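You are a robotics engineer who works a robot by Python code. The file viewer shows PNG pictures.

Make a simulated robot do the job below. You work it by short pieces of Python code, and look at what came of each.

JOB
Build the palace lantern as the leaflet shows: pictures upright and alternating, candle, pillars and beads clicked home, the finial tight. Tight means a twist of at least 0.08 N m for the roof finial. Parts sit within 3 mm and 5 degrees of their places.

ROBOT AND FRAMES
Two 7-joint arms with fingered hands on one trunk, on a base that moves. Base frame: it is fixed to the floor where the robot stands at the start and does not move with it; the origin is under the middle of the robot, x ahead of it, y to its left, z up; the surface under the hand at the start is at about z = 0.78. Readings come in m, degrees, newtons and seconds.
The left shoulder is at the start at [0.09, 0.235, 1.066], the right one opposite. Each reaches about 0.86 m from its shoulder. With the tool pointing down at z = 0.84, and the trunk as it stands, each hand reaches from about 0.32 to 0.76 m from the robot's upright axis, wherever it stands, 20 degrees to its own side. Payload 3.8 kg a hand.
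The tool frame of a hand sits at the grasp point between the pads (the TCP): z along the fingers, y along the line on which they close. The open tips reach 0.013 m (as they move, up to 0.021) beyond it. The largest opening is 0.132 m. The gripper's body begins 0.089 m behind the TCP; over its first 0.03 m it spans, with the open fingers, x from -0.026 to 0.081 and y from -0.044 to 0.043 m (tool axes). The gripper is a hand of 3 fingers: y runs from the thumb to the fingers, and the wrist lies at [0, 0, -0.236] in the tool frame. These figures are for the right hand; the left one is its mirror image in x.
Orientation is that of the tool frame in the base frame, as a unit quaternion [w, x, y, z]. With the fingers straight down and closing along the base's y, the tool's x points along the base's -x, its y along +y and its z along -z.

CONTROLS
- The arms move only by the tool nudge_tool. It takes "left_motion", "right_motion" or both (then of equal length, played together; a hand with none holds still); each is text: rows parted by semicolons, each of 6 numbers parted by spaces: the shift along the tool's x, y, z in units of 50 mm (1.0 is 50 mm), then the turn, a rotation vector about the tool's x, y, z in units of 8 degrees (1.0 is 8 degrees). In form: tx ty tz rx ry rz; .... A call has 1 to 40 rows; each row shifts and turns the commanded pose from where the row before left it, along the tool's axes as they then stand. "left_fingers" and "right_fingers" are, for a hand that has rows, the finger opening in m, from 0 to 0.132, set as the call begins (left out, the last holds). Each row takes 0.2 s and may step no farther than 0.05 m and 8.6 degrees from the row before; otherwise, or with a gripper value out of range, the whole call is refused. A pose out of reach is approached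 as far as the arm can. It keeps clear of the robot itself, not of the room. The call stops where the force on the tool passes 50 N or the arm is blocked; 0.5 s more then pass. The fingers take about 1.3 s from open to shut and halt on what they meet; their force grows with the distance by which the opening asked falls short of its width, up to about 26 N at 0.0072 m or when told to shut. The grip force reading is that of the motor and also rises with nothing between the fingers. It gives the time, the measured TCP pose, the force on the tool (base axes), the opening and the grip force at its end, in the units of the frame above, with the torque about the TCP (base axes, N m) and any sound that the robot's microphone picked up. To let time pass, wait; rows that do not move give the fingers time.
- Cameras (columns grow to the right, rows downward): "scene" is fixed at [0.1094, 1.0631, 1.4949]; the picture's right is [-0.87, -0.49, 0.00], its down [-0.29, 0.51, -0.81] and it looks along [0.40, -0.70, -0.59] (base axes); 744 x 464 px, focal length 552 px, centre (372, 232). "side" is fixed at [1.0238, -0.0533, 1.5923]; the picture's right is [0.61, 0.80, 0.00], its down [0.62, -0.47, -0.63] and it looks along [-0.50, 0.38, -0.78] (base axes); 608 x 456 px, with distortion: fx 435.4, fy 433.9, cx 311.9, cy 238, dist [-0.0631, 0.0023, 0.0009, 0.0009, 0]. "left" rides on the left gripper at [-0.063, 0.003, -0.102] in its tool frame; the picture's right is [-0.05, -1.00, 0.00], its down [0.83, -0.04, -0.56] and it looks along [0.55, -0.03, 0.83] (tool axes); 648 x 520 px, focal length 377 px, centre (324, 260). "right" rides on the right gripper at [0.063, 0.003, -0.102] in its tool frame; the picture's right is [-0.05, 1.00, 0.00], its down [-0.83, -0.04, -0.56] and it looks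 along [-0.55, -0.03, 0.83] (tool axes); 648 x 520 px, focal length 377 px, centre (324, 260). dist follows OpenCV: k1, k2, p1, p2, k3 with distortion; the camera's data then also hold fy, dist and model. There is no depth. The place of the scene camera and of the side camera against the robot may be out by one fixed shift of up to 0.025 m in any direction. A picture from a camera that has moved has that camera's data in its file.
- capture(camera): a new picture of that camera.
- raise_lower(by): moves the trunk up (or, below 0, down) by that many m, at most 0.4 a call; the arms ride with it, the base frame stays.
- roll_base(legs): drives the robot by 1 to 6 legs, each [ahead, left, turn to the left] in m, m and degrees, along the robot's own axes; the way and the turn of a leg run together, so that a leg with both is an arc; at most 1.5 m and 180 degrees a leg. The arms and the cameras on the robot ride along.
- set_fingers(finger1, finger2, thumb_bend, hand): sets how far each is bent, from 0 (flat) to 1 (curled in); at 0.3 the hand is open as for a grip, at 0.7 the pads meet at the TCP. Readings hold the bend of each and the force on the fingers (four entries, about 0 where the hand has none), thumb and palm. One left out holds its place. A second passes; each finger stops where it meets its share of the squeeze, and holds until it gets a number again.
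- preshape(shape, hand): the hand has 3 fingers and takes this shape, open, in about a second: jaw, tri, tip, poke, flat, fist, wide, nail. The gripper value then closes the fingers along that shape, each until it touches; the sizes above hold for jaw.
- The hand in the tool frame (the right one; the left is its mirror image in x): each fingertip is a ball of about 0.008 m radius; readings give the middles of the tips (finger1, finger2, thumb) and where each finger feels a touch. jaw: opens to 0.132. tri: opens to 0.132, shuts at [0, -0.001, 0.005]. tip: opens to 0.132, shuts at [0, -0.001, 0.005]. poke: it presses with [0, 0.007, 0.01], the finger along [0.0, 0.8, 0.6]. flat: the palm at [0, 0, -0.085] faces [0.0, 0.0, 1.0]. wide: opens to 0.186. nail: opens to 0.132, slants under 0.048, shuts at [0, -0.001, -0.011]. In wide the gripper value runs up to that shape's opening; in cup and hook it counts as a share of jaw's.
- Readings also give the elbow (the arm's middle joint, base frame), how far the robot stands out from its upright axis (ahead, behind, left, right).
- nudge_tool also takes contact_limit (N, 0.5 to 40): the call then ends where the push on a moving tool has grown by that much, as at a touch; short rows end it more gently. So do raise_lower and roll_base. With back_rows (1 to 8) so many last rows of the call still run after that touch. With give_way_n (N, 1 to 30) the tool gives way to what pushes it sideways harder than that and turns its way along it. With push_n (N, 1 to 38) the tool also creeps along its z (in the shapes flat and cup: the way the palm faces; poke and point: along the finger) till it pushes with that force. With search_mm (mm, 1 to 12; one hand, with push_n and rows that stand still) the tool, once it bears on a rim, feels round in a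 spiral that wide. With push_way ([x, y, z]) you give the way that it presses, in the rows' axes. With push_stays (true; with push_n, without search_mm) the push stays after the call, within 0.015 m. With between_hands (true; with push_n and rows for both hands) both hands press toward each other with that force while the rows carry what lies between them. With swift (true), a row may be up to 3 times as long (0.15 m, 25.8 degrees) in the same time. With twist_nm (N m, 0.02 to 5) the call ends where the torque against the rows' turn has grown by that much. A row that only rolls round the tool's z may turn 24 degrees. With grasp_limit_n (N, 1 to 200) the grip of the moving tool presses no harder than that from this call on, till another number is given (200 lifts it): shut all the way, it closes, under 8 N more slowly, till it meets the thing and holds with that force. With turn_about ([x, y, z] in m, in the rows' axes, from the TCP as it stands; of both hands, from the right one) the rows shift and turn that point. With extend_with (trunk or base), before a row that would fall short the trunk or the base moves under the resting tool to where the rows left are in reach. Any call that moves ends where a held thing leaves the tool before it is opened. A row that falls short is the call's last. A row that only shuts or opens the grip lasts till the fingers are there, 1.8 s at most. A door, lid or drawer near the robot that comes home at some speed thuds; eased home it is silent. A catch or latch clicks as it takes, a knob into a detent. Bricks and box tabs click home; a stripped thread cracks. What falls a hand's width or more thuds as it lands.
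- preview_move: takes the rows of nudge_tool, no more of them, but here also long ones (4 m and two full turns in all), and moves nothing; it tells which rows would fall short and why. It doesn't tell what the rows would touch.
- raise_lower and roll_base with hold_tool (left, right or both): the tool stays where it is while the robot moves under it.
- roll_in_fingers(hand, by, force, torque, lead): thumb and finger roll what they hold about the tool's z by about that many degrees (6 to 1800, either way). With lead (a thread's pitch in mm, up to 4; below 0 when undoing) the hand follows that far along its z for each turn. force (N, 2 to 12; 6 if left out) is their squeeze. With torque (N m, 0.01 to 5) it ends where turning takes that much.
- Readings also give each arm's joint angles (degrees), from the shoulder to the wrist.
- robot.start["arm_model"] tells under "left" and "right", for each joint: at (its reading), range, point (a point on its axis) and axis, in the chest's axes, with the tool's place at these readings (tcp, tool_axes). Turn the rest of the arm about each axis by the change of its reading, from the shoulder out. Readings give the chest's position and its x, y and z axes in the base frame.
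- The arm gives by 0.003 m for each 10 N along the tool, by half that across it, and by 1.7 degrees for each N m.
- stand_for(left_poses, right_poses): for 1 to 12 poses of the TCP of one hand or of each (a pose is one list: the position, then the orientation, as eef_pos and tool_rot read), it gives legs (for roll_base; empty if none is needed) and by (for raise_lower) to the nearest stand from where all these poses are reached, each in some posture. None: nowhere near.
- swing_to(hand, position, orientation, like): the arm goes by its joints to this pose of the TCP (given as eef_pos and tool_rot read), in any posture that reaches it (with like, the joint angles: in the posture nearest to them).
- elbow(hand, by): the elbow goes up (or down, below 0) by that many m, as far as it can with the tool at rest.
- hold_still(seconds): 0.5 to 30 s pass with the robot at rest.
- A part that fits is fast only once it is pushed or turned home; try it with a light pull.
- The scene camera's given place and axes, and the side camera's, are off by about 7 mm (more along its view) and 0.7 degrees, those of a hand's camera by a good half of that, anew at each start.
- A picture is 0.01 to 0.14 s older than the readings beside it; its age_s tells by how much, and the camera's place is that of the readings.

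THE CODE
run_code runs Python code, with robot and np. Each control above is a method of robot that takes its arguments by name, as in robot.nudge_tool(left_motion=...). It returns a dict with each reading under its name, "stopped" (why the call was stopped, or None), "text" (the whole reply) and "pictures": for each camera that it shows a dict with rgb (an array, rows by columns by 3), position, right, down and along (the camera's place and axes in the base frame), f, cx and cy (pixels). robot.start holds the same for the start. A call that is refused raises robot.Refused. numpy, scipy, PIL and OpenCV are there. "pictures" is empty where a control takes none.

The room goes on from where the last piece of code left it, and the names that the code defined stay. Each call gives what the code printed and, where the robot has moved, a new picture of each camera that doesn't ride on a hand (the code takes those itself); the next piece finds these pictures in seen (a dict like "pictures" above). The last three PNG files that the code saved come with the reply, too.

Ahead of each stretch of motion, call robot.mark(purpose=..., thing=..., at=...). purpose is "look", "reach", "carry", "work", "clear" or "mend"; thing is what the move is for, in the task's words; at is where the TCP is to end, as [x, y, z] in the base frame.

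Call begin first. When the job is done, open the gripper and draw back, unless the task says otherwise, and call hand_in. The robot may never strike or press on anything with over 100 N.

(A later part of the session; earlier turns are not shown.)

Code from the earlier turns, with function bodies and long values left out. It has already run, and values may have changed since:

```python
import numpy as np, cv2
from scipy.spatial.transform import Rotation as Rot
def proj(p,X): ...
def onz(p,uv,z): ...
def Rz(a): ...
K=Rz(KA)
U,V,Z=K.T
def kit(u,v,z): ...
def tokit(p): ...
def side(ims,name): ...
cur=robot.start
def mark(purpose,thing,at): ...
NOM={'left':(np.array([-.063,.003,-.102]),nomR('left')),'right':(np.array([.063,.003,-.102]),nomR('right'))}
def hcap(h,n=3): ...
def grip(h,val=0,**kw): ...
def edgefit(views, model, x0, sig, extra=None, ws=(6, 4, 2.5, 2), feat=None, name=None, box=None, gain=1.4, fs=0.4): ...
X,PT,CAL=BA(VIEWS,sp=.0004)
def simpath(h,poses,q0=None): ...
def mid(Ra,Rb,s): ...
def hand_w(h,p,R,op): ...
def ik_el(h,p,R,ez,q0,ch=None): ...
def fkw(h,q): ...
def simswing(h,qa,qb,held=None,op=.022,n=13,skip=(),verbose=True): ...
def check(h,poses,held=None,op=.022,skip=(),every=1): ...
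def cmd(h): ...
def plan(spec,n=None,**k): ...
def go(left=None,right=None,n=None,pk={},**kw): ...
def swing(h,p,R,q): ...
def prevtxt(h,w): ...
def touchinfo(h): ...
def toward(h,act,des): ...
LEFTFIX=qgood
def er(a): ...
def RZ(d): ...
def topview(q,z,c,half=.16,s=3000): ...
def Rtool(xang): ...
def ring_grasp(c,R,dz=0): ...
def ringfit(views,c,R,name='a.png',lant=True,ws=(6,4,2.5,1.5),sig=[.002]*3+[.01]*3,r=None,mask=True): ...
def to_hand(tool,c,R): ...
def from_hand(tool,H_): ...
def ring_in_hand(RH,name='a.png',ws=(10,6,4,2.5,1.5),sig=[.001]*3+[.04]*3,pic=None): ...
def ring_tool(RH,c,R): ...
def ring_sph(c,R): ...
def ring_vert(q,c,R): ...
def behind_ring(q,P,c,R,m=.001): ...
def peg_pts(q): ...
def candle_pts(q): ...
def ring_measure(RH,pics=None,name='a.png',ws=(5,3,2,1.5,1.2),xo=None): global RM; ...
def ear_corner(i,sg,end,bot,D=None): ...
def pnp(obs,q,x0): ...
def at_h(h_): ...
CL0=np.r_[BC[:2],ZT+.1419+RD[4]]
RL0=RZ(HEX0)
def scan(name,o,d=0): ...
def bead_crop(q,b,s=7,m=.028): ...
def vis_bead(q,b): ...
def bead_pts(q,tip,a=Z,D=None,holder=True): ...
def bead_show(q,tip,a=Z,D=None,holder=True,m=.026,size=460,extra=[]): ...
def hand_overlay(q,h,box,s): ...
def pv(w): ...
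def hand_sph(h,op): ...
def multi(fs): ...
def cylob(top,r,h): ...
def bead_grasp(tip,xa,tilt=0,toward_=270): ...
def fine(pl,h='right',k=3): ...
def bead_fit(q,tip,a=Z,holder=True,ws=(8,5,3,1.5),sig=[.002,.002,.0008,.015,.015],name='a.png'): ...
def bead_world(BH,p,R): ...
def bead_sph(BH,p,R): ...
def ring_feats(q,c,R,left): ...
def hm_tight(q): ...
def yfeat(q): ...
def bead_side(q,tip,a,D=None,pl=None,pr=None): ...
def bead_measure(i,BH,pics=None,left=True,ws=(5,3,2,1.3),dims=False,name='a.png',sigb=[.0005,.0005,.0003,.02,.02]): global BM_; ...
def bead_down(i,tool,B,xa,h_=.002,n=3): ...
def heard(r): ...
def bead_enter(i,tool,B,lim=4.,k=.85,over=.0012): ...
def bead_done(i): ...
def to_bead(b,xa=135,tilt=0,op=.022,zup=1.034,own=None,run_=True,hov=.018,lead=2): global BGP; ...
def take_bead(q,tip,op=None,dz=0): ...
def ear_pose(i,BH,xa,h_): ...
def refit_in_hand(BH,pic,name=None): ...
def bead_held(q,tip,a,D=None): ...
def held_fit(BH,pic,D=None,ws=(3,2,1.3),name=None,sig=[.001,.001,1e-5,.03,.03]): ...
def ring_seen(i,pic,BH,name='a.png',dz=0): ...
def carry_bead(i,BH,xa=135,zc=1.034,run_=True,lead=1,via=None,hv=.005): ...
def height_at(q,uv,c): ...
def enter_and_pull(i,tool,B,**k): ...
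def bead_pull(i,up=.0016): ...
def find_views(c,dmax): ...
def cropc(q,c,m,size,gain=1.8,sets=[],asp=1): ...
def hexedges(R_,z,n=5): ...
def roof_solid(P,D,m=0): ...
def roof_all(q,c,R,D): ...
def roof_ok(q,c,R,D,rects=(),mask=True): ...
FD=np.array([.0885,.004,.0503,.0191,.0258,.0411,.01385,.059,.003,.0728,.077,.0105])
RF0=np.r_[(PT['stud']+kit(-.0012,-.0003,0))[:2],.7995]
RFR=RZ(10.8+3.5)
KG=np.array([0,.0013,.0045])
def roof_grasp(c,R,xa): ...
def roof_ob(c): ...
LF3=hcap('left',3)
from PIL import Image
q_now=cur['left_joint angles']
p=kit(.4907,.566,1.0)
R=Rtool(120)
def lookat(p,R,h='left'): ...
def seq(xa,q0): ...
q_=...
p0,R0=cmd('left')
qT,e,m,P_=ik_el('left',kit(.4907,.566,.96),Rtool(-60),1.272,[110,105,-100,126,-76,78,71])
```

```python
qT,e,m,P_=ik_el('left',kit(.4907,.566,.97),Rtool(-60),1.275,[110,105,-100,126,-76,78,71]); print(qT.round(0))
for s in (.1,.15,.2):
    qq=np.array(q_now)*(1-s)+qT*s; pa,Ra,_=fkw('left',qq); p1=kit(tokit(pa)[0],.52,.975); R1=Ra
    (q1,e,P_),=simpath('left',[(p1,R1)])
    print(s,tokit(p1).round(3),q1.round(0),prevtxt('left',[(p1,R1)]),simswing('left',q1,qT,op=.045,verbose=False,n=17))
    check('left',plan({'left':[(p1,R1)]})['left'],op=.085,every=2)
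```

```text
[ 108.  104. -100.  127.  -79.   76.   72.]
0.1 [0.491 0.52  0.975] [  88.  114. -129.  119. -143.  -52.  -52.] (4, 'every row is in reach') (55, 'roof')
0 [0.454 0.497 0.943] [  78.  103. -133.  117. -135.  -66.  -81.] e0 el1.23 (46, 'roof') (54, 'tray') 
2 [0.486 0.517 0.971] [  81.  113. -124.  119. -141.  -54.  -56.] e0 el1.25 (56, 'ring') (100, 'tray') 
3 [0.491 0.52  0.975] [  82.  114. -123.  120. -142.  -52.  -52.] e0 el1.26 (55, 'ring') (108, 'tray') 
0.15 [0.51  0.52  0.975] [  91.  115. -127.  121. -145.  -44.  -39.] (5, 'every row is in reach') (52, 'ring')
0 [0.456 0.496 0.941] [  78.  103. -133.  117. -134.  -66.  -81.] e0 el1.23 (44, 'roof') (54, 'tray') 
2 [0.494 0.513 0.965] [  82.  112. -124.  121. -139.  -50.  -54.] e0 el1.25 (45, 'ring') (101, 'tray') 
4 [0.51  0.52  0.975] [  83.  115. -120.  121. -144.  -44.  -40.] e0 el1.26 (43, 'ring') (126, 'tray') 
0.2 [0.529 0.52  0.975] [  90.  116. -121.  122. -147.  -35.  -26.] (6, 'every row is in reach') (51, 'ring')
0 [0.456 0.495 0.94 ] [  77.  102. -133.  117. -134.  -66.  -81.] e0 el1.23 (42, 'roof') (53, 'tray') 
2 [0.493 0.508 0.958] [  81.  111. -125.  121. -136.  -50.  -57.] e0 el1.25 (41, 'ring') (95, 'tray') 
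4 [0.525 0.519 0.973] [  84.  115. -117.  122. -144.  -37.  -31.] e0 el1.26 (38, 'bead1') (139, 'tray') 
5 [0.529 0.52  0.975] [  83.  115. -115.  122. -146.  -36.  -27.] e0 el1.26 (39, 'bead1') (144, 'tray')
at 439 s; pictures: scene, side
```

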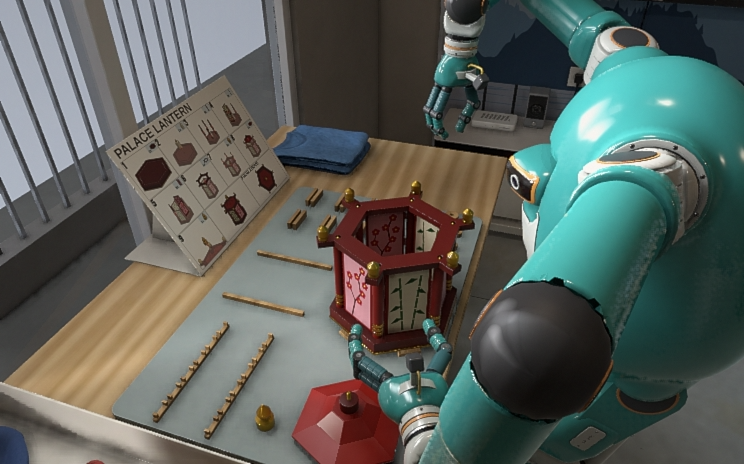

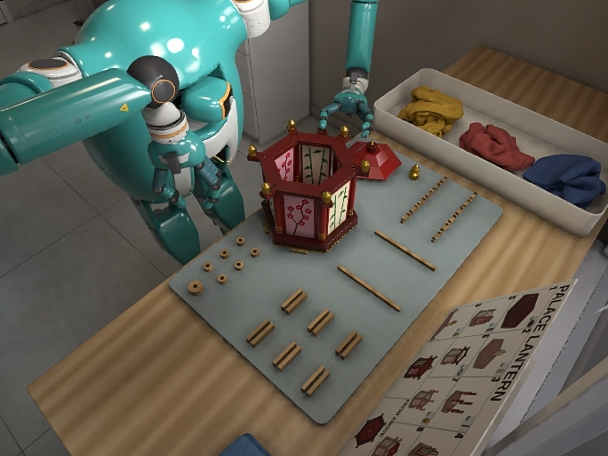

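```python
p0,R0=cmd('left'); p1=p0+kit(.03,.012,.05)
pT=kit(.4907,.566,.975); RT=Rtool(-60)
qT,e,m,P_=ik_el('left',pT,RT,1.277,[110,105,-100,126,-76,78,71]); print(qT.round(0))
(q1,e,P_),=simpath('left',[(p1,R0)]); print(q1.round(0),simswing('left',q1,qT,op=.045,verbose=False,n=17))
LEFTFIX_OLD=LEFTFIX; LEFTFIX=None
mark('reach','roof',roof_grasp(RF0,RFR,-60)[0])
r=go(left=[(p1,R0)],lf=.045)
w=simswing('left',cur['left_joint angles'],qT,op=.045,verbose=False,n=17); print(w)
if w[0]>35:
    try: r=swing('left',pT,RT,qT)
    except robot.Refused as ex: print('refused',ex)
LR0=hcap('left',3); Image.fromarray(LR0['rgb']).resize((1296,1040),Image.LANCZOS).save('a.png')
```

```text
[ 111.  104. -102.  127.  -79.   76.   71.]
[  85.  108. -132.  117. -139.  -65.  -73.] (40, 'ring')
t 440.2 stopped: 
  left kit [0.478  0.5036 0.985 ] F [0.4, -0.1, 0.6] T [0.0, -0.03, -0.04] open 0.0499 grip 2.4 q [94, 109, -140, 117, -139, -65, -73]
   lag left [ 2.2 -0.3  0.1] [ 0.05  0.07 -0.33]
(40, 'ring')
t 444.0 stopped: 
  left kit [0.4909 0.5671 0.9744] F [-0.6, 1.4, 0.7] T [-0.04, -0.04, -0.03] open 0.0446 grip 0.1 q [114, 106, -104, 128, -79, 77, 72]
at 444 s; pictures: scene, side, a.png
```

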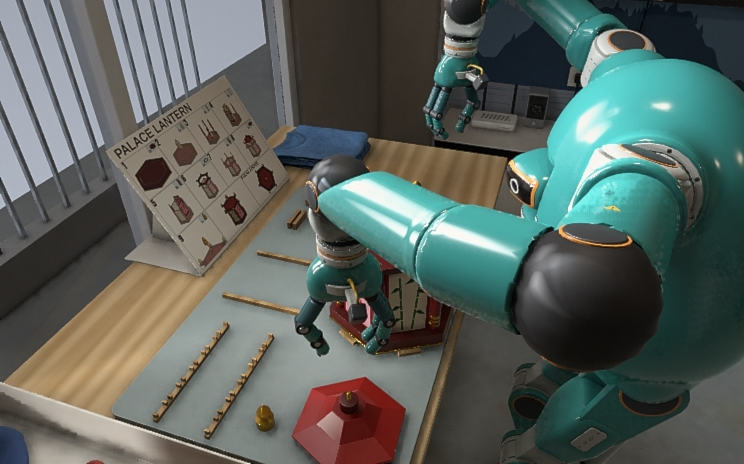

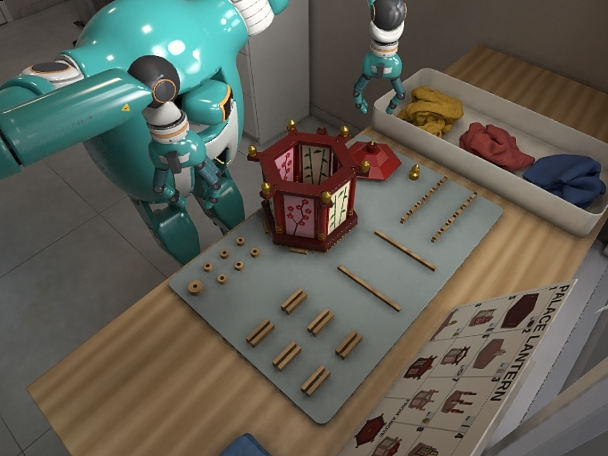

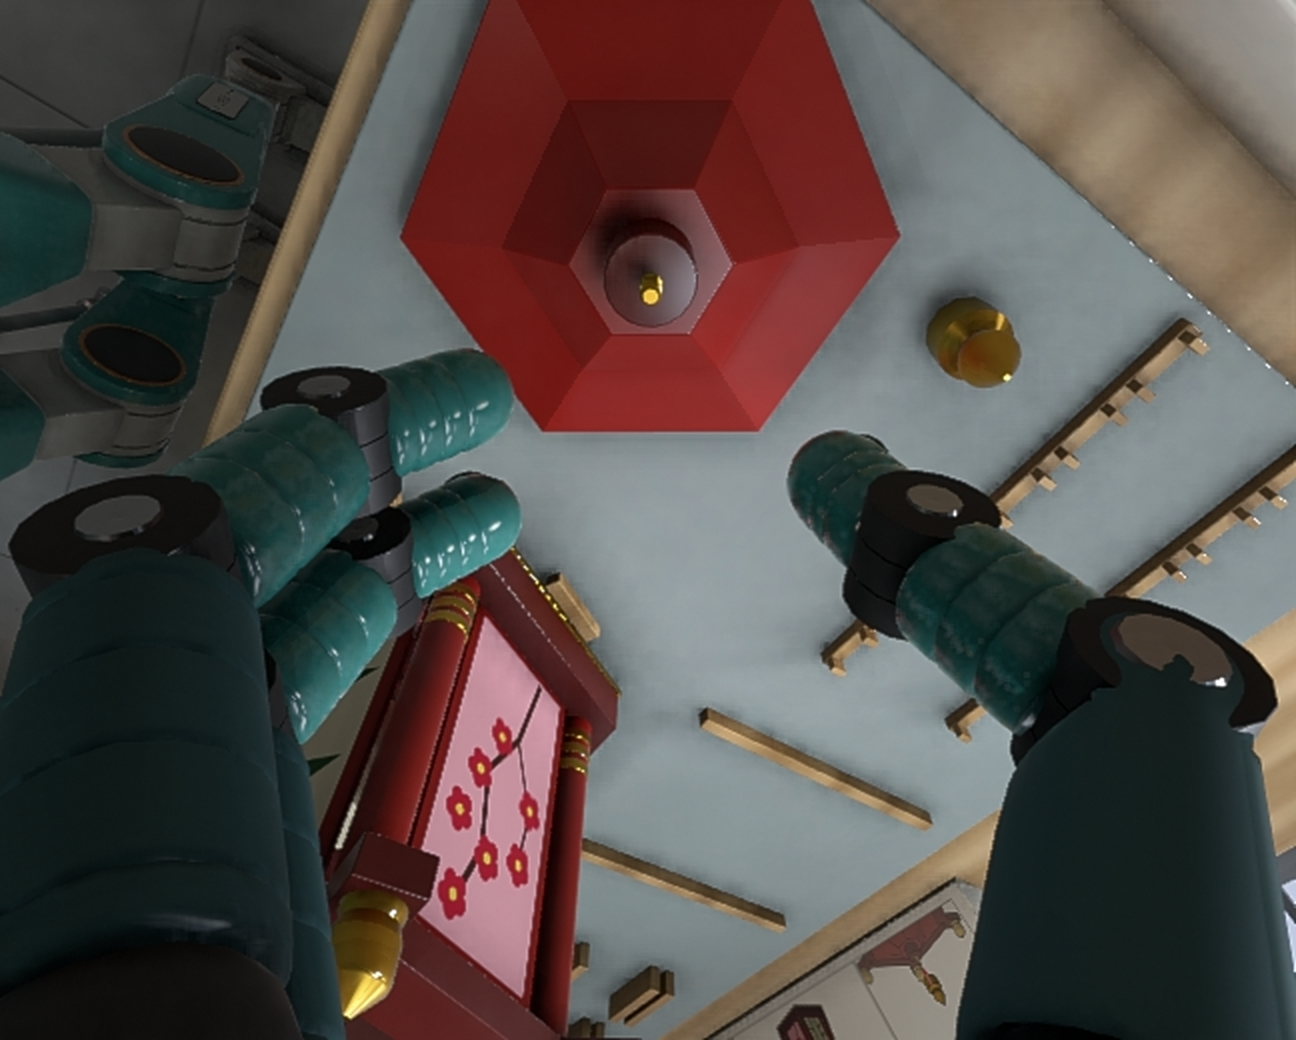

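```python
def rooffit(views,c,R,D=None,name='a.png',ws=(6,4,2.5,1.5),sig=[.003,.003,.003,1e-5,1e-5,.02],rects=None,oks=None):
    D=FD if D is None else D
    OK_=oks or [roof_ok(q,c,R,D,rects[i] if rects else ()) for i,q in enumerate(views)]
    def un(x): return c+x[:3],Rot.from_rotvec(x[3:6]).as_matrix()@R
    def model(x,i,q):
        P,T=roof_all(q,*un(x),D); return P[OK_[i]],T[OK_[i]]
    x,sd_,e=edgefit(views,model,np.zeros(6),sig,ws=ws,name=name,gain=1.6)
    print('roof moved by',(tokit(x[:3])*1e3).round(2),np.degrees(tokit(x[3:])).round(2),'sd',(sd_[:3]*1e3).round(2),np.degrees(sd_[3:]).round(2),'e',round(e,2),[o.sum() for o in OK_]); return un(x)
q0=CAL('left',LR0)
RF1,RFR1=rooffit([q0],RF0,RFR); print(tokit(RF1))
```

```text
roof moved by [ 1.29  0.53 -1.44] [-0.    0.    0.16] sd [0.08 0.07 0.25] [0.   0.   0.08] e 0.12 [np.int64(154)]
[0.492  0.5665 0.7981]
at 444 s; pictures: a.png
```

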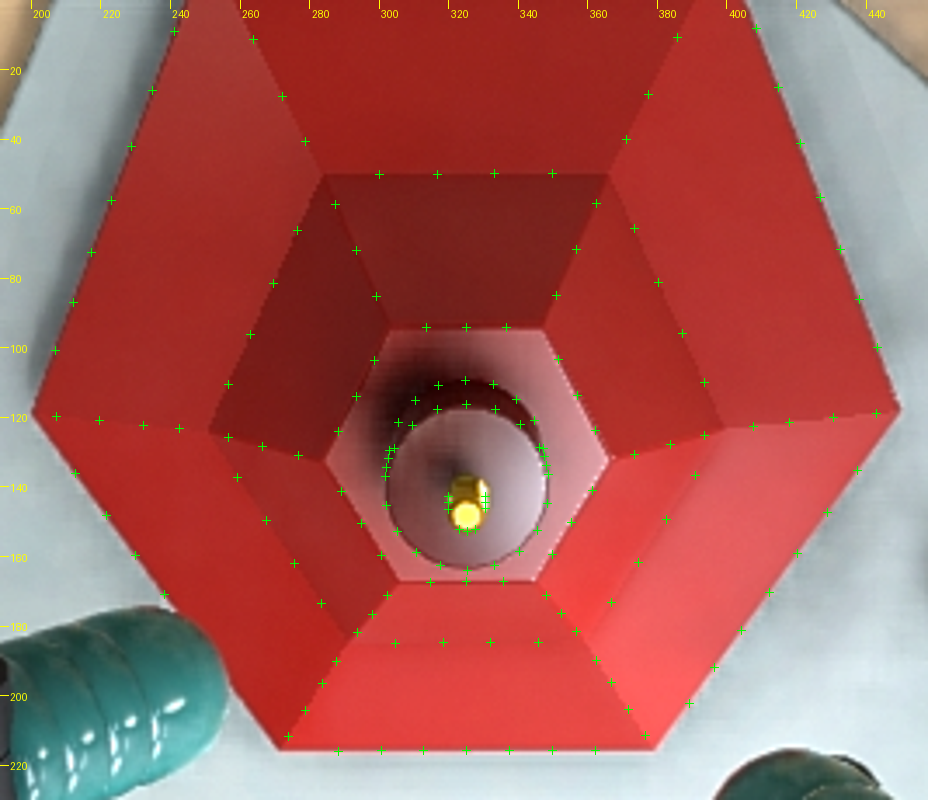

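```python
pg,Rg=roof_grasp(RF1,RFR1,-60); pgc,Rgc=toward('left',q0['tool'],(pg,Rg)); print(tokit(pg),tokit(pgc))
pgc=(pg+pgc)/2
mark('reach','roof',pg)
r=go(left=[(pgc+Z*.003,Rg)],pk=dict(v=.035),lf=.04)
LR1=hcap('left',3); q1=CAL('left',LR1)
RF2,RFR2=rooffit([q1],RF1,RFR1); touchinfo('left')
c_,R_=to_hand(q1['tool'],RF2+Z*(FD[5]+.0118),RFR2); print('knob grip point in hand',(c_*1e3).round(2),np.degrees(R_[:,2]).round(2))
Image.fromarray(LR1['rgb']).resize((1296,1040),Image.LANCZOS).save('b.png')
```

```text
[0.4932 0.5672 0.8555] [0.493  0.5661 0.8561]
t 445.5 stopped: 
  left kit [0.4911 0.5643 0.8677] F [-4.6, 0.0, 27.9] T [-0.62, 0.41, -0.1] open 0.0401 grip 0.0 q [100, 98, -108, 125, -90, 60, 75]
   lag left [-1.9 -2.4  8.9] [-0.65  0.46  0.02]
roof moved by [-2.08 -0.69  3.7 ] [-0.   -0.   -0.28] sd [0.24 0.31 0.55] [0.  0.  0.4] e 0.05 [np.int64(136)]
left open 0.0401 forces [0.2, 28.2, 0.1, 0.1, 0.0, 0.0] 
 tips [[-11.9, 28.0, 4.8], [11.5, 25.8, 2.6], [0.1, -28.4, 3.9]] 
 touch [None, [9.1, 23.5, 9.9], None]
knob grip point in hand [-2.02  0.08 13.03] [  0.33   0.73 -57.29]
at 445 s; pictures: scene, side, a.png, b.png
```

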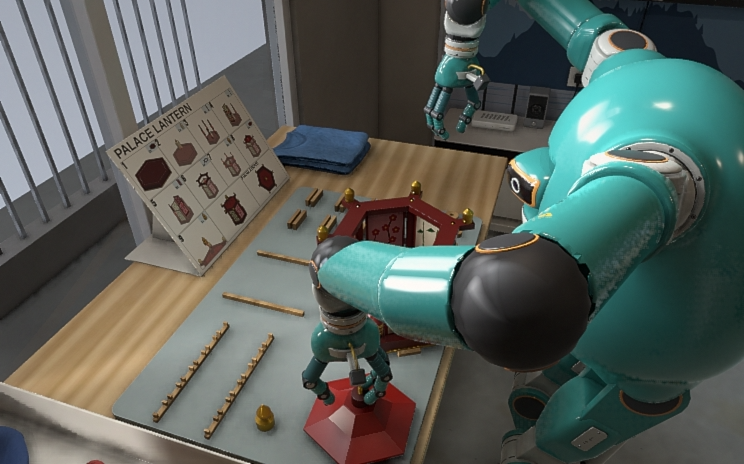

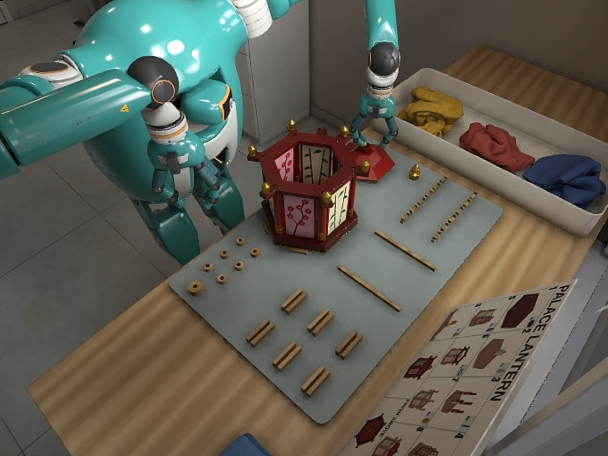

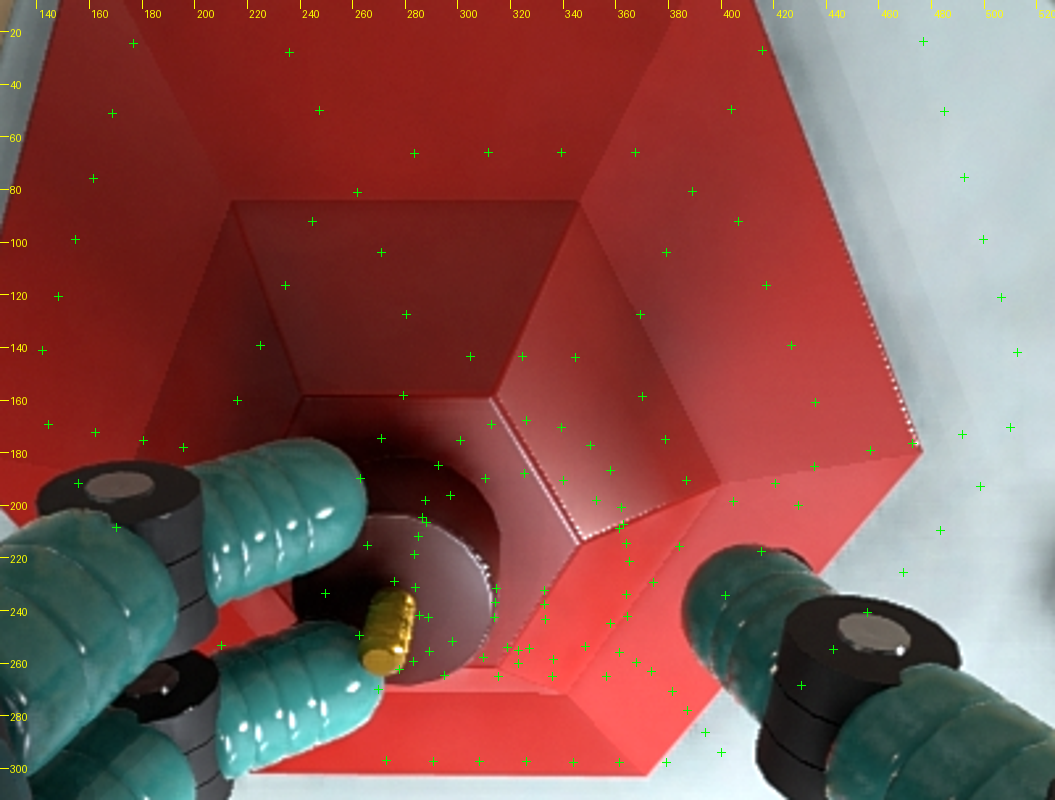

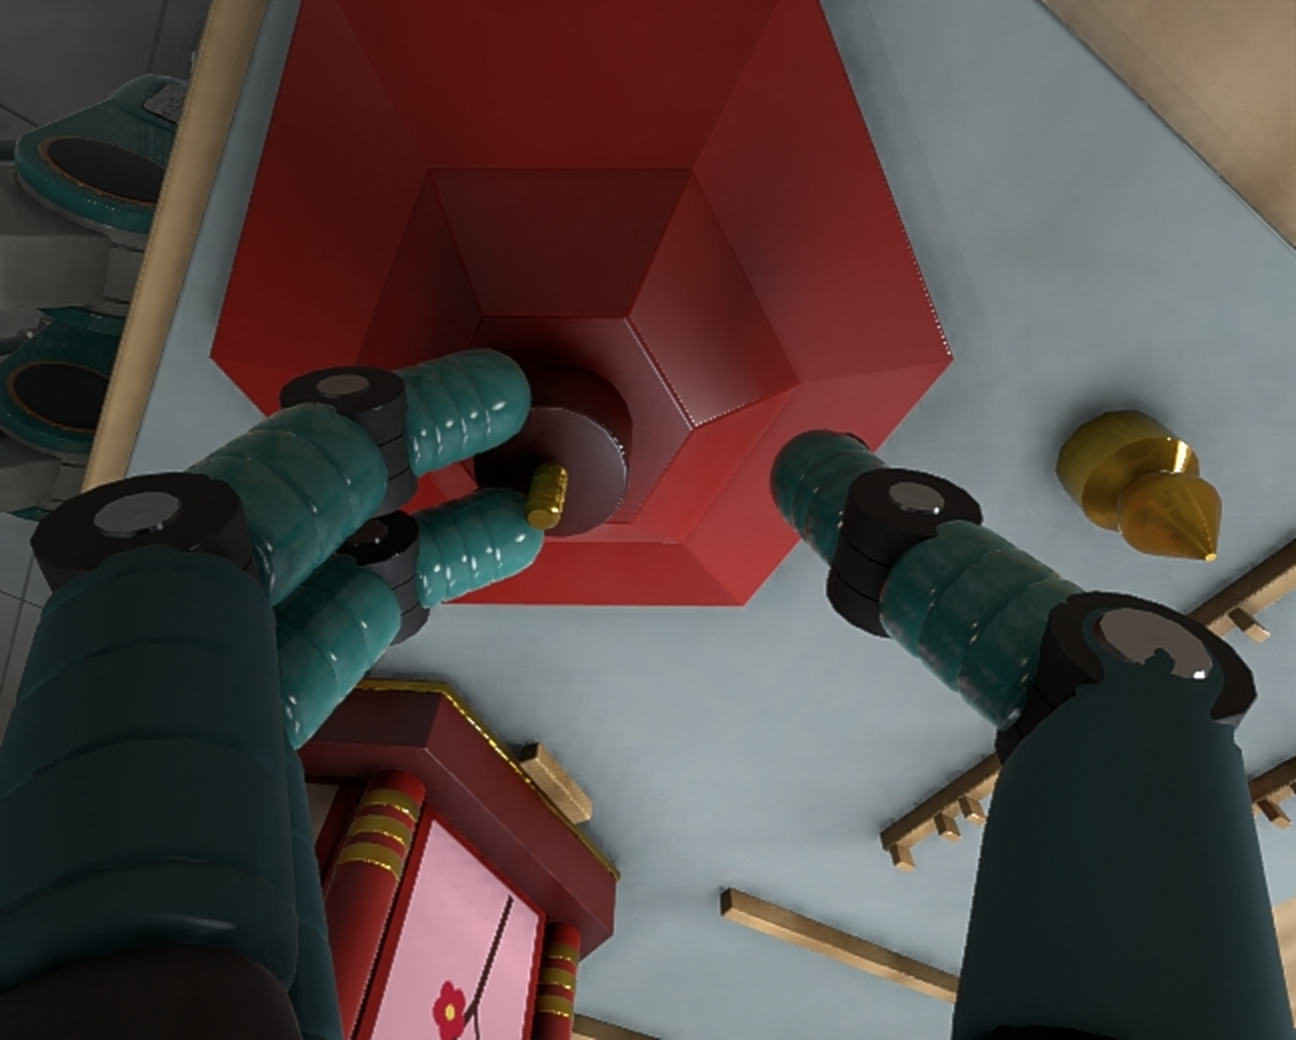

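```python
print(cur['text'])
c_guess=onz(q1,(271.5,259.5),RF1[2]+FD[9]) if True else None
print(tokit(c_guess))
cg=np.r_[c_guess[:2],RF1[2]]
RF2,RFR2=rooffit([q1],cg,RFR1,ws=(9,6,4,2.5,1.5),rects=[[(0,160,215,330)]]); print(tokit(RF2),(tokit(RF2-RF1)*1e3).round(1))
c_,R_=to_hand(q1['tool'],RF2+Z*(FD[5]+.0118),RFR2); print('knob grip point in hand',(c_*1e3).round(2),np.degrees(R_[:,2]).round(2))
```

```text
time_s: 445.5
left_eef_pos: [0.3767, 0.6463, 0.8677]
left_tool_rot: [0.007, 0.909, -0.416, 0.0]
left_contact_force: [-4.6, 0.0, 27.9]
left_wrist_torque: [-0.62, 0.41, -0.1]
left_opening: 0.0401
left_grasp_force: 0.0
left_shape: jaw
left_bend: [0.58, 0.6, 0.58]
left_finger forces: [0.2, 28.2, 0.1, 0.1, 0.0, 0.0]
left_fingertips: [[-0.0119, 0.028, 0.0048], [0.0115, 0.0258, 0.0026], [0.0001, -0.0284, 0.0039]]
left_touch: [-, [0.0091, 0.0235, 0.0099], -]
left_joint angles: [100.0, 97.9, -108.5, 125.1, -89.8, 60.3, 74.9]
left_elbow: [0.1517, 0.7737, 1.2517]
right_eef_pos: [0.4549, 0.1161, 1.0451]
right_tool_rot: [0.009, 0.257, 0.966, 0.016]
right_contact_force: [0.0, 0.0, 0.3]
right_wrist_torque: [-0.01, 0.03, 0.02]
right_opening: 0.0305
right_grasp_force: 0.0
right_shape: jaw
right_bend: [0.61, 0.61, 0.61]
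right_finger forces: [0.0, 0.1, 0.0, 0.0, 0.1, 0.1]
right_fingertips: [[0.0125, 0.0232, 0.005], [-0.012, 0.0234, 0.0054], [0.0004, -0.0237, 0.0044]]
right_joint angles: [107.6, 75.8, -69.4, 133.9, 110.2, -87.8, 33.1]
right_elbow: [0.4423, -0.1874, 1.2719]
left joints allow a turn about the tool's z of: [240.0, -90.0]
trunk travel left (down, up): [-0.457, 0.024]
robot x, y, heading: [0.1028, 0.2217, 10.6]
stands out: [0.412, 0.28, 0.611, 0.531]
chest position: [0.1071, 0.2203, 1.1634]
chest axes: [[0.9561, 0.1805, -0.2307], [-0.1853, 0.9827, 0.001], [0.2269, 0.0418, 0.973]]
[0.4795 0.5508 0.8709]
roof moved by [-0.47  0.1   0.54] [-0.    0.   -0.42] sd [0.06 0.07 0.13] [0.  0.  0.1] e 0.18 [np.int64(109)]
[0.4791 0.5509 0.7986] [-13.  -15.6   0.5]
knob grip point in hand [ 5.47 16.94 16.45] [  0.33   0.73 -57.29]
at 445 s; pictures: a.png
```

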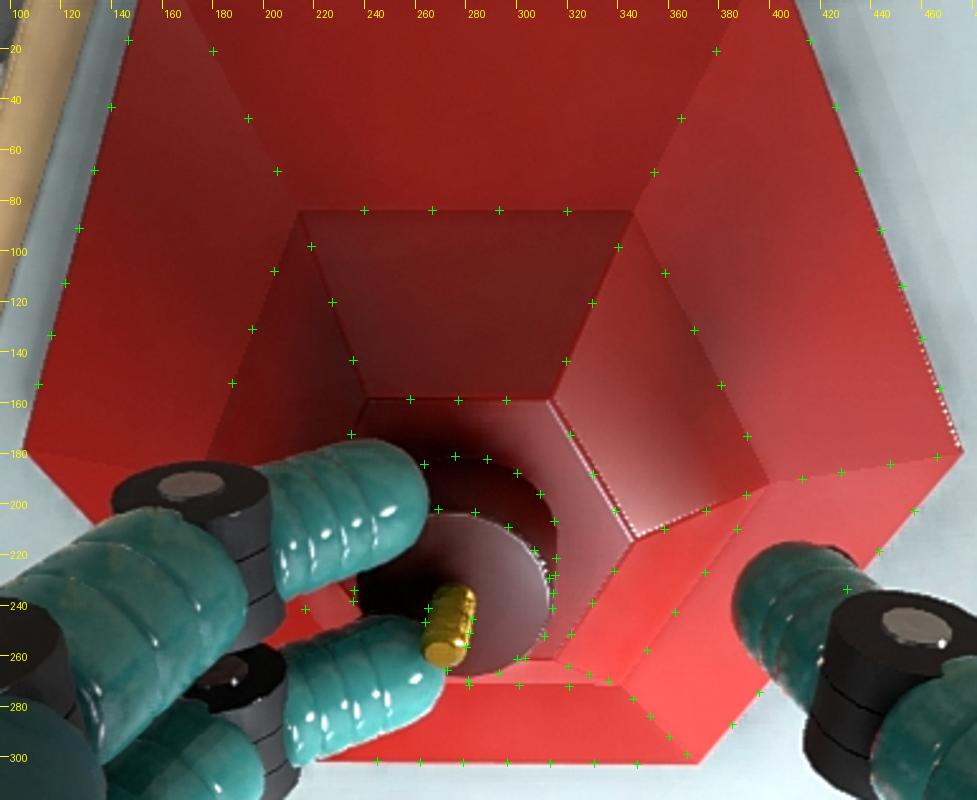

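```python
pg,Rg=roof_grasp(RF2,RFR2,-60); print(tokit(pg))
pc,Rc=cmd('left')
mark('mend','roof',pg+Z*.021)
up=pc.copy(); up[2]=.877
r=go(left=[(up,Rg),(np.r_[pg[:2],.877],Rg)],pk=dict(v=.008,blend=.003),lf=.044)
print(cur['chest position'],cur['chest axes'][0])
LR2=hcap('left',3); q2=CAL('left',LR2)
RF3,RFR3=rooffit([q2],RF2,RFR2,ws=(9,6,4,2.5,1.5)); touchinfo('left')
c_,R_=to_hand(q2['tool'],RF3+Z*(FD[5]+.0118),RFR3); print('knob grip point in hand',(c_*1e3).round(2),np.degrees(R_[:,2]).round(2))
```

```text
[0.4802 0.5515 0.856 ]
t 447.4 stopped: 
  left kit [0.4802 0.5531 0.8781] F [-0.2, 1.2, -0.1] T [-0.02, -0.01, 0.02] open 0.0424 grip 0.0 q [101, 99, -107, 130, -92, 62, 80]
   lag left [-0.   1.6  1.1] [0.   0.   0.02]
[0.1076, 0.2215, 1.1624] [0.9556, 0.18, -0.2333]
roof moved by [-0.03  0.24  1.35] [-0.    0.    0.03] sd [0.06 0.05 0.12] [0.   0.   0.08] e 0.2 [np.int64(142)]
left open 0.0424 forces [0.1, 0.0, 0.0, 0.1, 0.0, 0.1] 
 tips [[-11.9, 29.5, 6.1], [12.6, 30.2, 4.9], [-0.1, -31.5, 4.0]] 
 touch []
knob grip point in hand [ 1.19  1.97 25.25] [ -0.   -0.  -57.3]
at 447 s; pictures: scene, side, a.png
```

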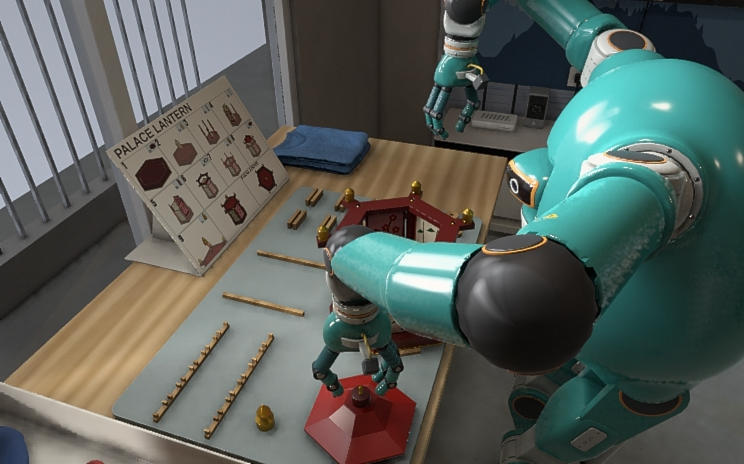

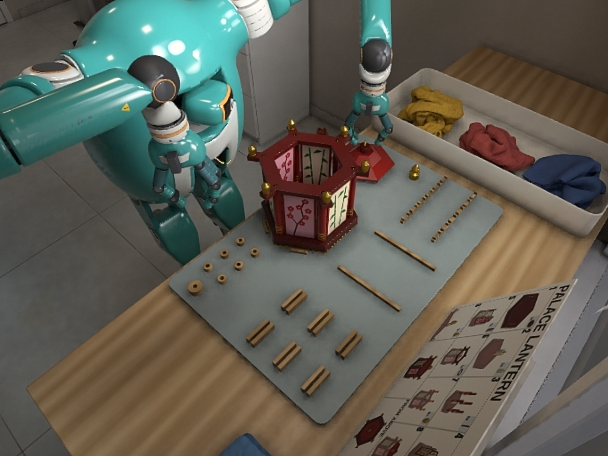

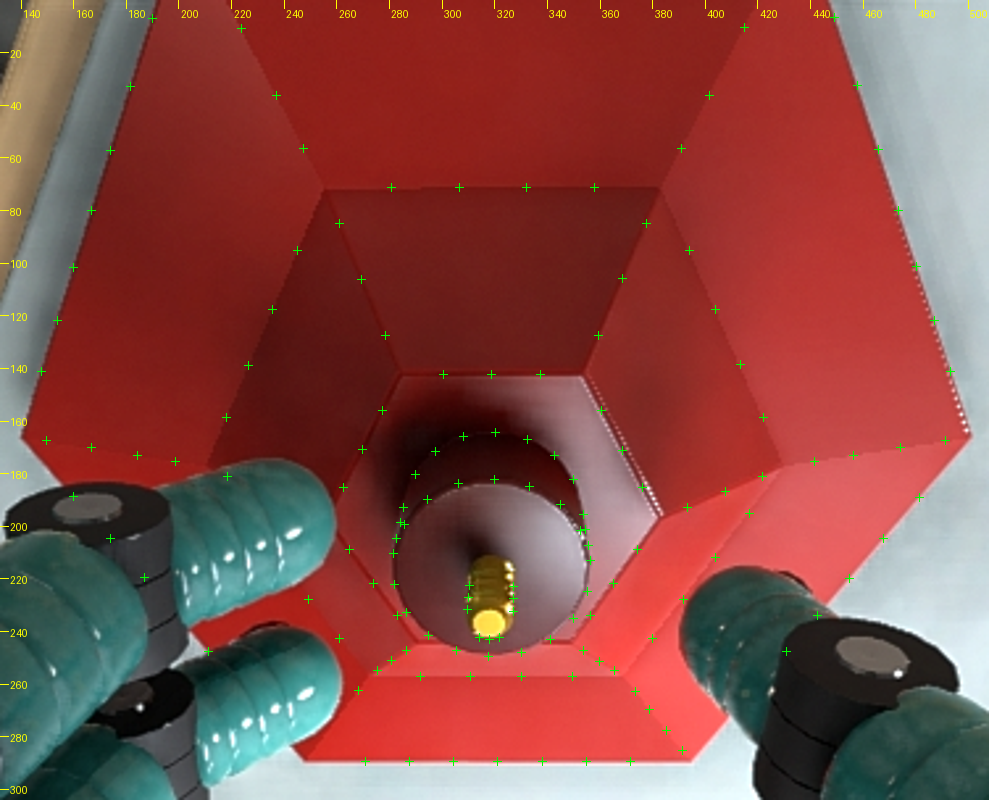

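```python
pg,Rg=roof_grasp(RF3,RFR3,-60); pgc,_=toward('left',q2['tool'],(pg,Rg)); print(tokit(pg),tokit(pgc))
mark('reach','roof',pg)
pc,Rc=cmd('left')
r=go(left=[(np.r_[pgc[:2],pc[2]-.005],Rg),(pgc,Rg)],pk=dict(v=.006,blend=.003),contact_limit=4)
if r['stopped'] is None:
    LR3=hcap('left',2); q3=CAL('left',LR3); RF4,RFR4=rooffit([q3],RF3,RFR3,name=None,rects=[[(0,160,235,330)]])
    c_,R_=to_hand(q3['tool'],RF4+Z*(FD[5]+.0118),RFR4); print('knob grip point in hand',(c_*1e3).round(2))
    if np.linalg.norm((c_-KG)[:2])<.002 and abs(c_[2]-KG[2])<.002:
        r=grip('left',0,grasp_limit_n=20); touchinfo('left')
LR4=hcap('left',3); Image.fromarray(LR4['rgb']).resize((1296,1040),Image.LANCZOS).save('b.png')
```

```text
[0.4802 0.5518 0.8573] [0.4802 0.5502 0.8562]
t 448.8 stopped: 
  left kit [0.4801 0.5505 0.8572] F [-0.3, 0.9, -0.2] T [0.01, 0.03, -0.03] open 0.0426 grip 0.1 q [99, 96, -110, 129, -95, 59, 82]
   lag left [-0.2  0.3  1. ] [-0.03  0.16  0.02]
roof moved by [ 0.2  -0.61  0.83] [-0.    0.   -0.02] sd [0.06 0.05 0.12] [0.   0.   0.08] e 0.24 [np.int64(129)]
knob grip point in hand [-0.41  0.7   3.52]
t 450.1 stopped: 
  left kit [0.4804 0.5505 0.8574] F [0.2, -0.17, 0.18] T [-0.01, 0.02, 0.03] open 0.0191 grip 14.2 q [99, 96, -110, 129, -95, 59, 81]
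left open 0.0191 forces [3.9, 2.8, 0.0, 0.1, 6.9, 0.1] 
 tips [[-11.7, 18.5, 6.8], [11.4, 17.6, 4.3], [-0.6, -18.6, 3.6]] 
 touch [[-7.4, 14.0, 6.4], [8.4, 13.9, 5.5], [-0.3, -11.9, 4.4]]
at 450 s; pictures: scene, side, b.png
```

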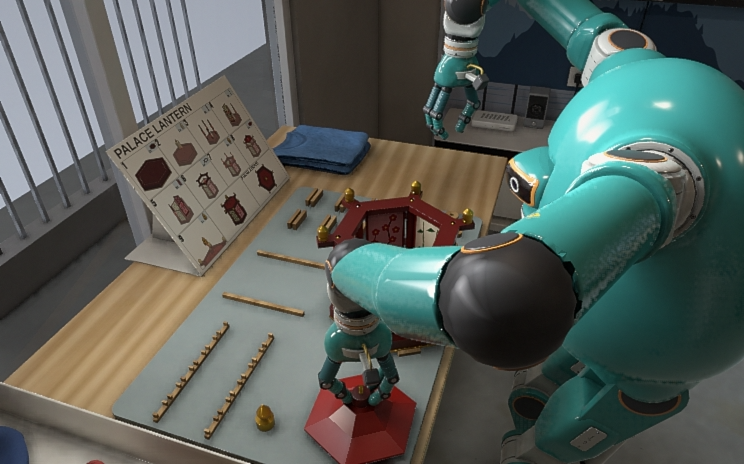

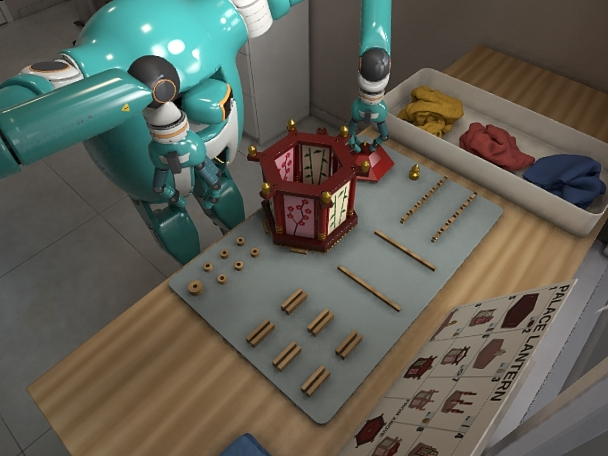

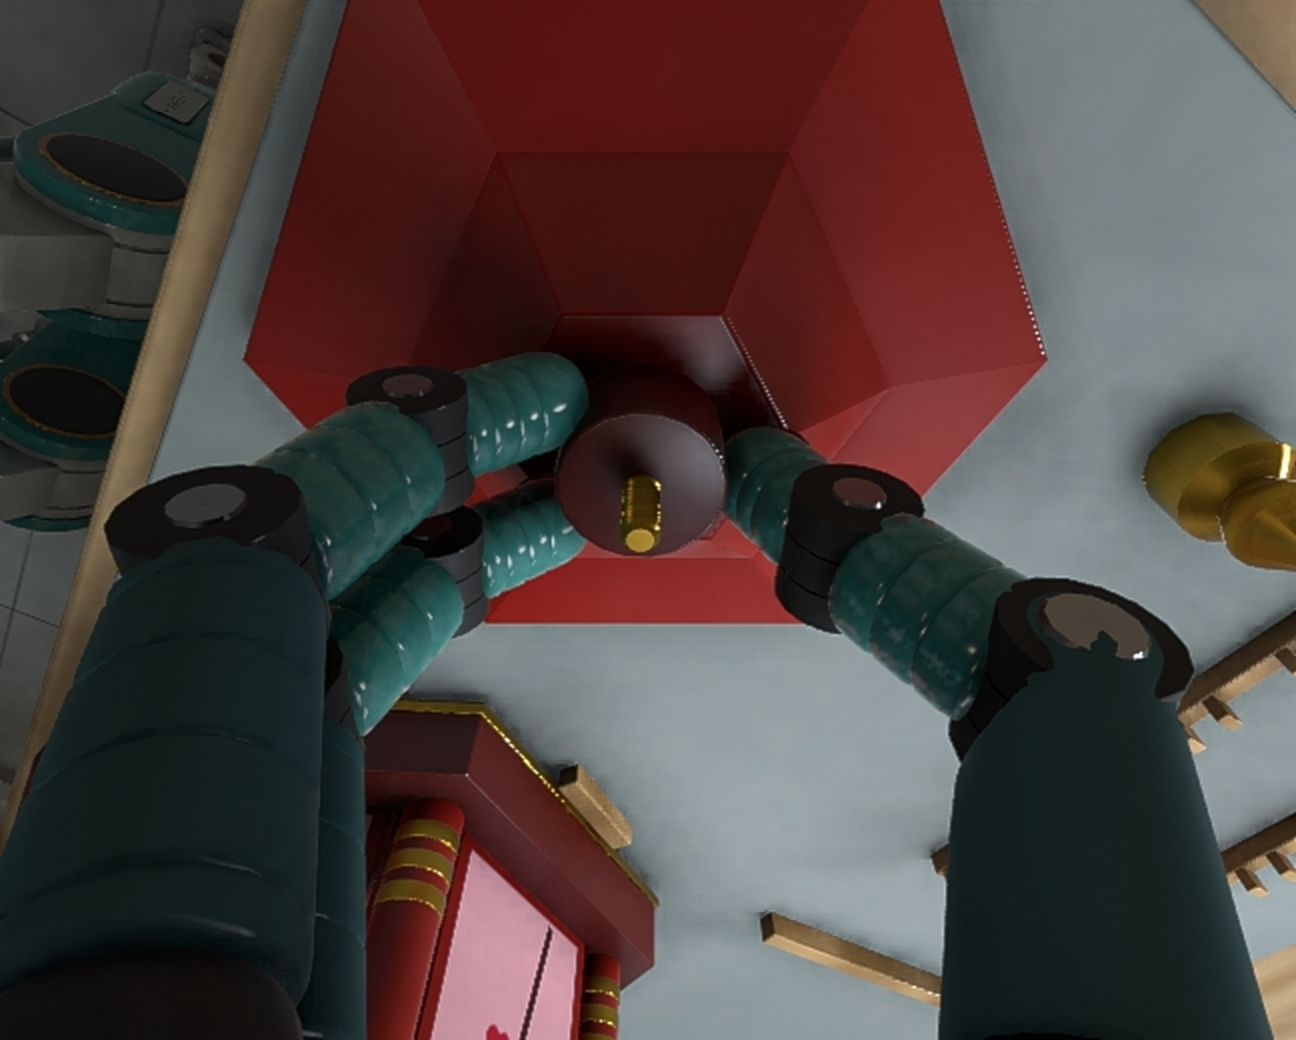

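```python
q4=CAL('left',LR4)
views=[q0,q1,q2,q4]; RF5,RFR5=rooffit([q4],RF4,RFR4,name=None,rects=[[(0,160,285,330),(365,200,648,520)]])
cs=[(RF1,RFR1),(RF2,RFR2),(RF3,RFR3),(RF5,RFR5)]
rects=[[(0,170,260,520)],[(0,165,275,520),(380,210,648,520)],[(0,165,265,520),(385,210,648,520)],[(0,165,295,520),(360,205,648,520)]]
OKs=[roof_ok(q,c,R,FD,rc) for q,(c,R),rc in zip(views,cs,rects)]
def model(x,i,q):
    D=FD.copy(); D[2:10]+=x[16:24]; c,R=cs[i]; P,T=roof_all(q,c+x[4*i:4*i+3],Rz(x[4*i+3])@R,D); return P[OKs[i]],T[OKs[i]]
x,sd_,e=edgefit(views,model,np.zeros(24),[.002,.002,.002,.01]*4+[.002]*8,ws=(3,2,1.5),name=None)
print((x[:16].reshape(4,4)*[1e3,1e3,1e3,57.3]).round(2),(x[16:]*1e3).round(2),(sd_[16:]*1e3).round(2),e)
FD2=FD.copy(); FD2[2:10]+=x[16:24]; print(FD2)
side([cropc(q,cs[i][0]+Z*.05,.04,800,1.8,[(proj(q,model(x,i,q)[0]),(0,255,0))]) for i,q in ((2,q2),(3,q4))],'a.png')
RH=to_hand(q4['tool'],RF5+x[12:15],Rz(x[15])@RFR5); print(RH)
def roof_held(p,R):
    c,Rr=from_hand((p,R),RH); P=[c+Rr@(er(30+60*i)*.0865+Z*.002) for i in range(6)]+[c+Rr@(er(60*i)*.0746+Z*.002) for i in range(6)]+[c+Rr@(er(30+60*i)*.075-Z*.0085) for i in range(6)]+[c+Rr@(er(60*i)*.0647-Z*.0085) for i in range(6)]+[c-Z*.0085]
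    return np.c_[np.array(P),np.full(len(P),.002)]
def roof_tool(c,R): Rt=R@RH[1].T; return c-Rt@RH[0],Rt
ph,Rh=roof_tool(CL0+Z*.028,RL0); print(tokit(ph),np.degrees(np.arctan2(*tokit(Rh[:,0])[1::-1])))
pc,Rc=cmd('left')
wp=[(pc+kit(0,.003,.02),Rc,.015),(kit(.487,.588,1.0),Rc),(kit(.492,.565,1.115),mid(Rc,Rh,.3)),(np.r_[ph[:2],1.115],Rh,.04),(ph,Rh,.02)]
pl=plan({'left':wp},blend=.04); print(len(pl['left'])); check('left',pl['left'],roof_held,op=.02,skip=('roof',)); print(prevtxt('left',wp))
```

```text
roof moved by [ 0.04 -0.28  0.11] [0.   0.   0.04] sd [0.07 0.06 0.13] [0.   0.   0.09] e 0.18 [np.int64(81)]
[[-0.02 -0.02  0.25  0.  ]
 [-0.03  0.06  0.02 -0.05]
 [-0.01 -0.04  0.21 -0.  ]
 [-0.02  0.    0.   -0.03]] [-0.05 -0.32 -0.23 -0.59 -0.43 -0.02 -0.42 -0.08] [0.07 0.24 0.07 0.23 0.05 0.19 0.07 0.22] 0.13499675395222585
[0.0885 0.004  0.0503 0.0188 0.0256 0.0405 0.0134 0.059  0.0026 0.0727 0.077  0.0105]
(array([-0.0002,  0.001 ,  0.0565]), array([[ 0.4503, -0.8929, -0.001 ],
       [-0.8929, -0.4503,  0.0027],
       [-0.0028, -0.0003, -1.    ]]))
[0.5019 0.3017 1.0604] -63.36180295499541
17
0 [0.48  0.551 0.865] [ 100.   97. -110.  129.  -94.   60.   81.] e0 el1.25 (62, 'table') (118, 'bead1') (8, 'table')
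1 [0.481 0.557 0.89 ] [ 103.  100. -109.  129.  -90.   63.   78.] e0 el1.26 (75, 'bead1') (139, 'bead1') (32, 'table')
2 [0.483 0.569 0.933] [ 108.  105. -105.  129.  -84.   70.   73.] e0 el1.27 (95, 'ring') (179, 'bead1') (47, 'tray')
3 [0.486 0.581 0.978] [ 112.  108. -102.  127.  -78.   78.   68.] e0 el1.27 (111, 'ring') (222, 'bead1') (64, 'tray')
4 [0.488 0.583 1.024] [117. 109. -98. 124. -73.  85.  67.] e0 el1.28 (121, 'bead1') (230, 'bead2') (56, 'ring')
5 [0.49  0.574 1.07 ] [121. 107. -94. 122. -69.  92.  68.] e0 el1.28 (130, 'bead1') (232, 'bead2') (53, 'bead1')
6 [0.492 0.557 1.106] [126. 105. -92. 120. -65.  97.  70.] e0 el1.29 (138, 'bead1') (233, 'bead2') (61, 'bead1')
7 [0.494 0.522 1.115] [128. 100. -91. 121. -63.  97.  76.] e0 el1.30 (122, 'bead1') (233, 'bead2') (49, 'bead1')
8 [0.495 0.481 1.115] [129.  94. -91. 122. -61.  94.  82.] e0 el1.32 (105, 'bead1') (234, 'bead2') (49, 'bead1')
9 [0.497 0.439 1.115] [130.  88. -90. 123. -59.  92.  89.] e0 el1.33 (101, 'bead1') (234, 'bead2') (47, 'bead1')
10 [0.498 0.397 1.115] [130.  81. -89. 122. -58.  89.  94.] e0 el1.34 (102, 'bead1') (234, 'bead2') (52, 'bead1')
11 [0.5   0.355 1.115] [131.  73. -89. 120. -58.  87.  99.] e0 el1.35 (115, 'bead1') (234, 'bead2') (46, 'bead1')
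12 [0.501 0.317 1.113] [132.  67. -89. 118. -57.  85. 103.] e0 el1.36 (130, 'ring') (235, 'bead2') (52, 'bead1')
13 [0.502 0.302 1.1  ] [131.  64. -89. 118. -58.  83. 105.] e0 el1.36 (120, 'ring') (234, 'bead2') (52, 'bead1')
14 [0.502 0.302 1.079] [130.  63. -90. 120. -61.  81. 106.] e0 el1.35 (101, 'ring') (234, 'bead2') (36, 'ring')
15 [0.502 0.302 1.065] [128.  63. -91. 121. -63.  79. 106.] e0 el1.34 (88, 'ring') (233, 'bead2') (22, 'ring')
16 [0.502 0.302 1.06 ] [128.  63. -91. 121. -63.  79. 107.] e0 el1.34 (84, 'ring') (233, 'bead2') (18, 'ring')
(17, 'every row is in reach')
at 450 s; pictures: scene, side, a.png
```

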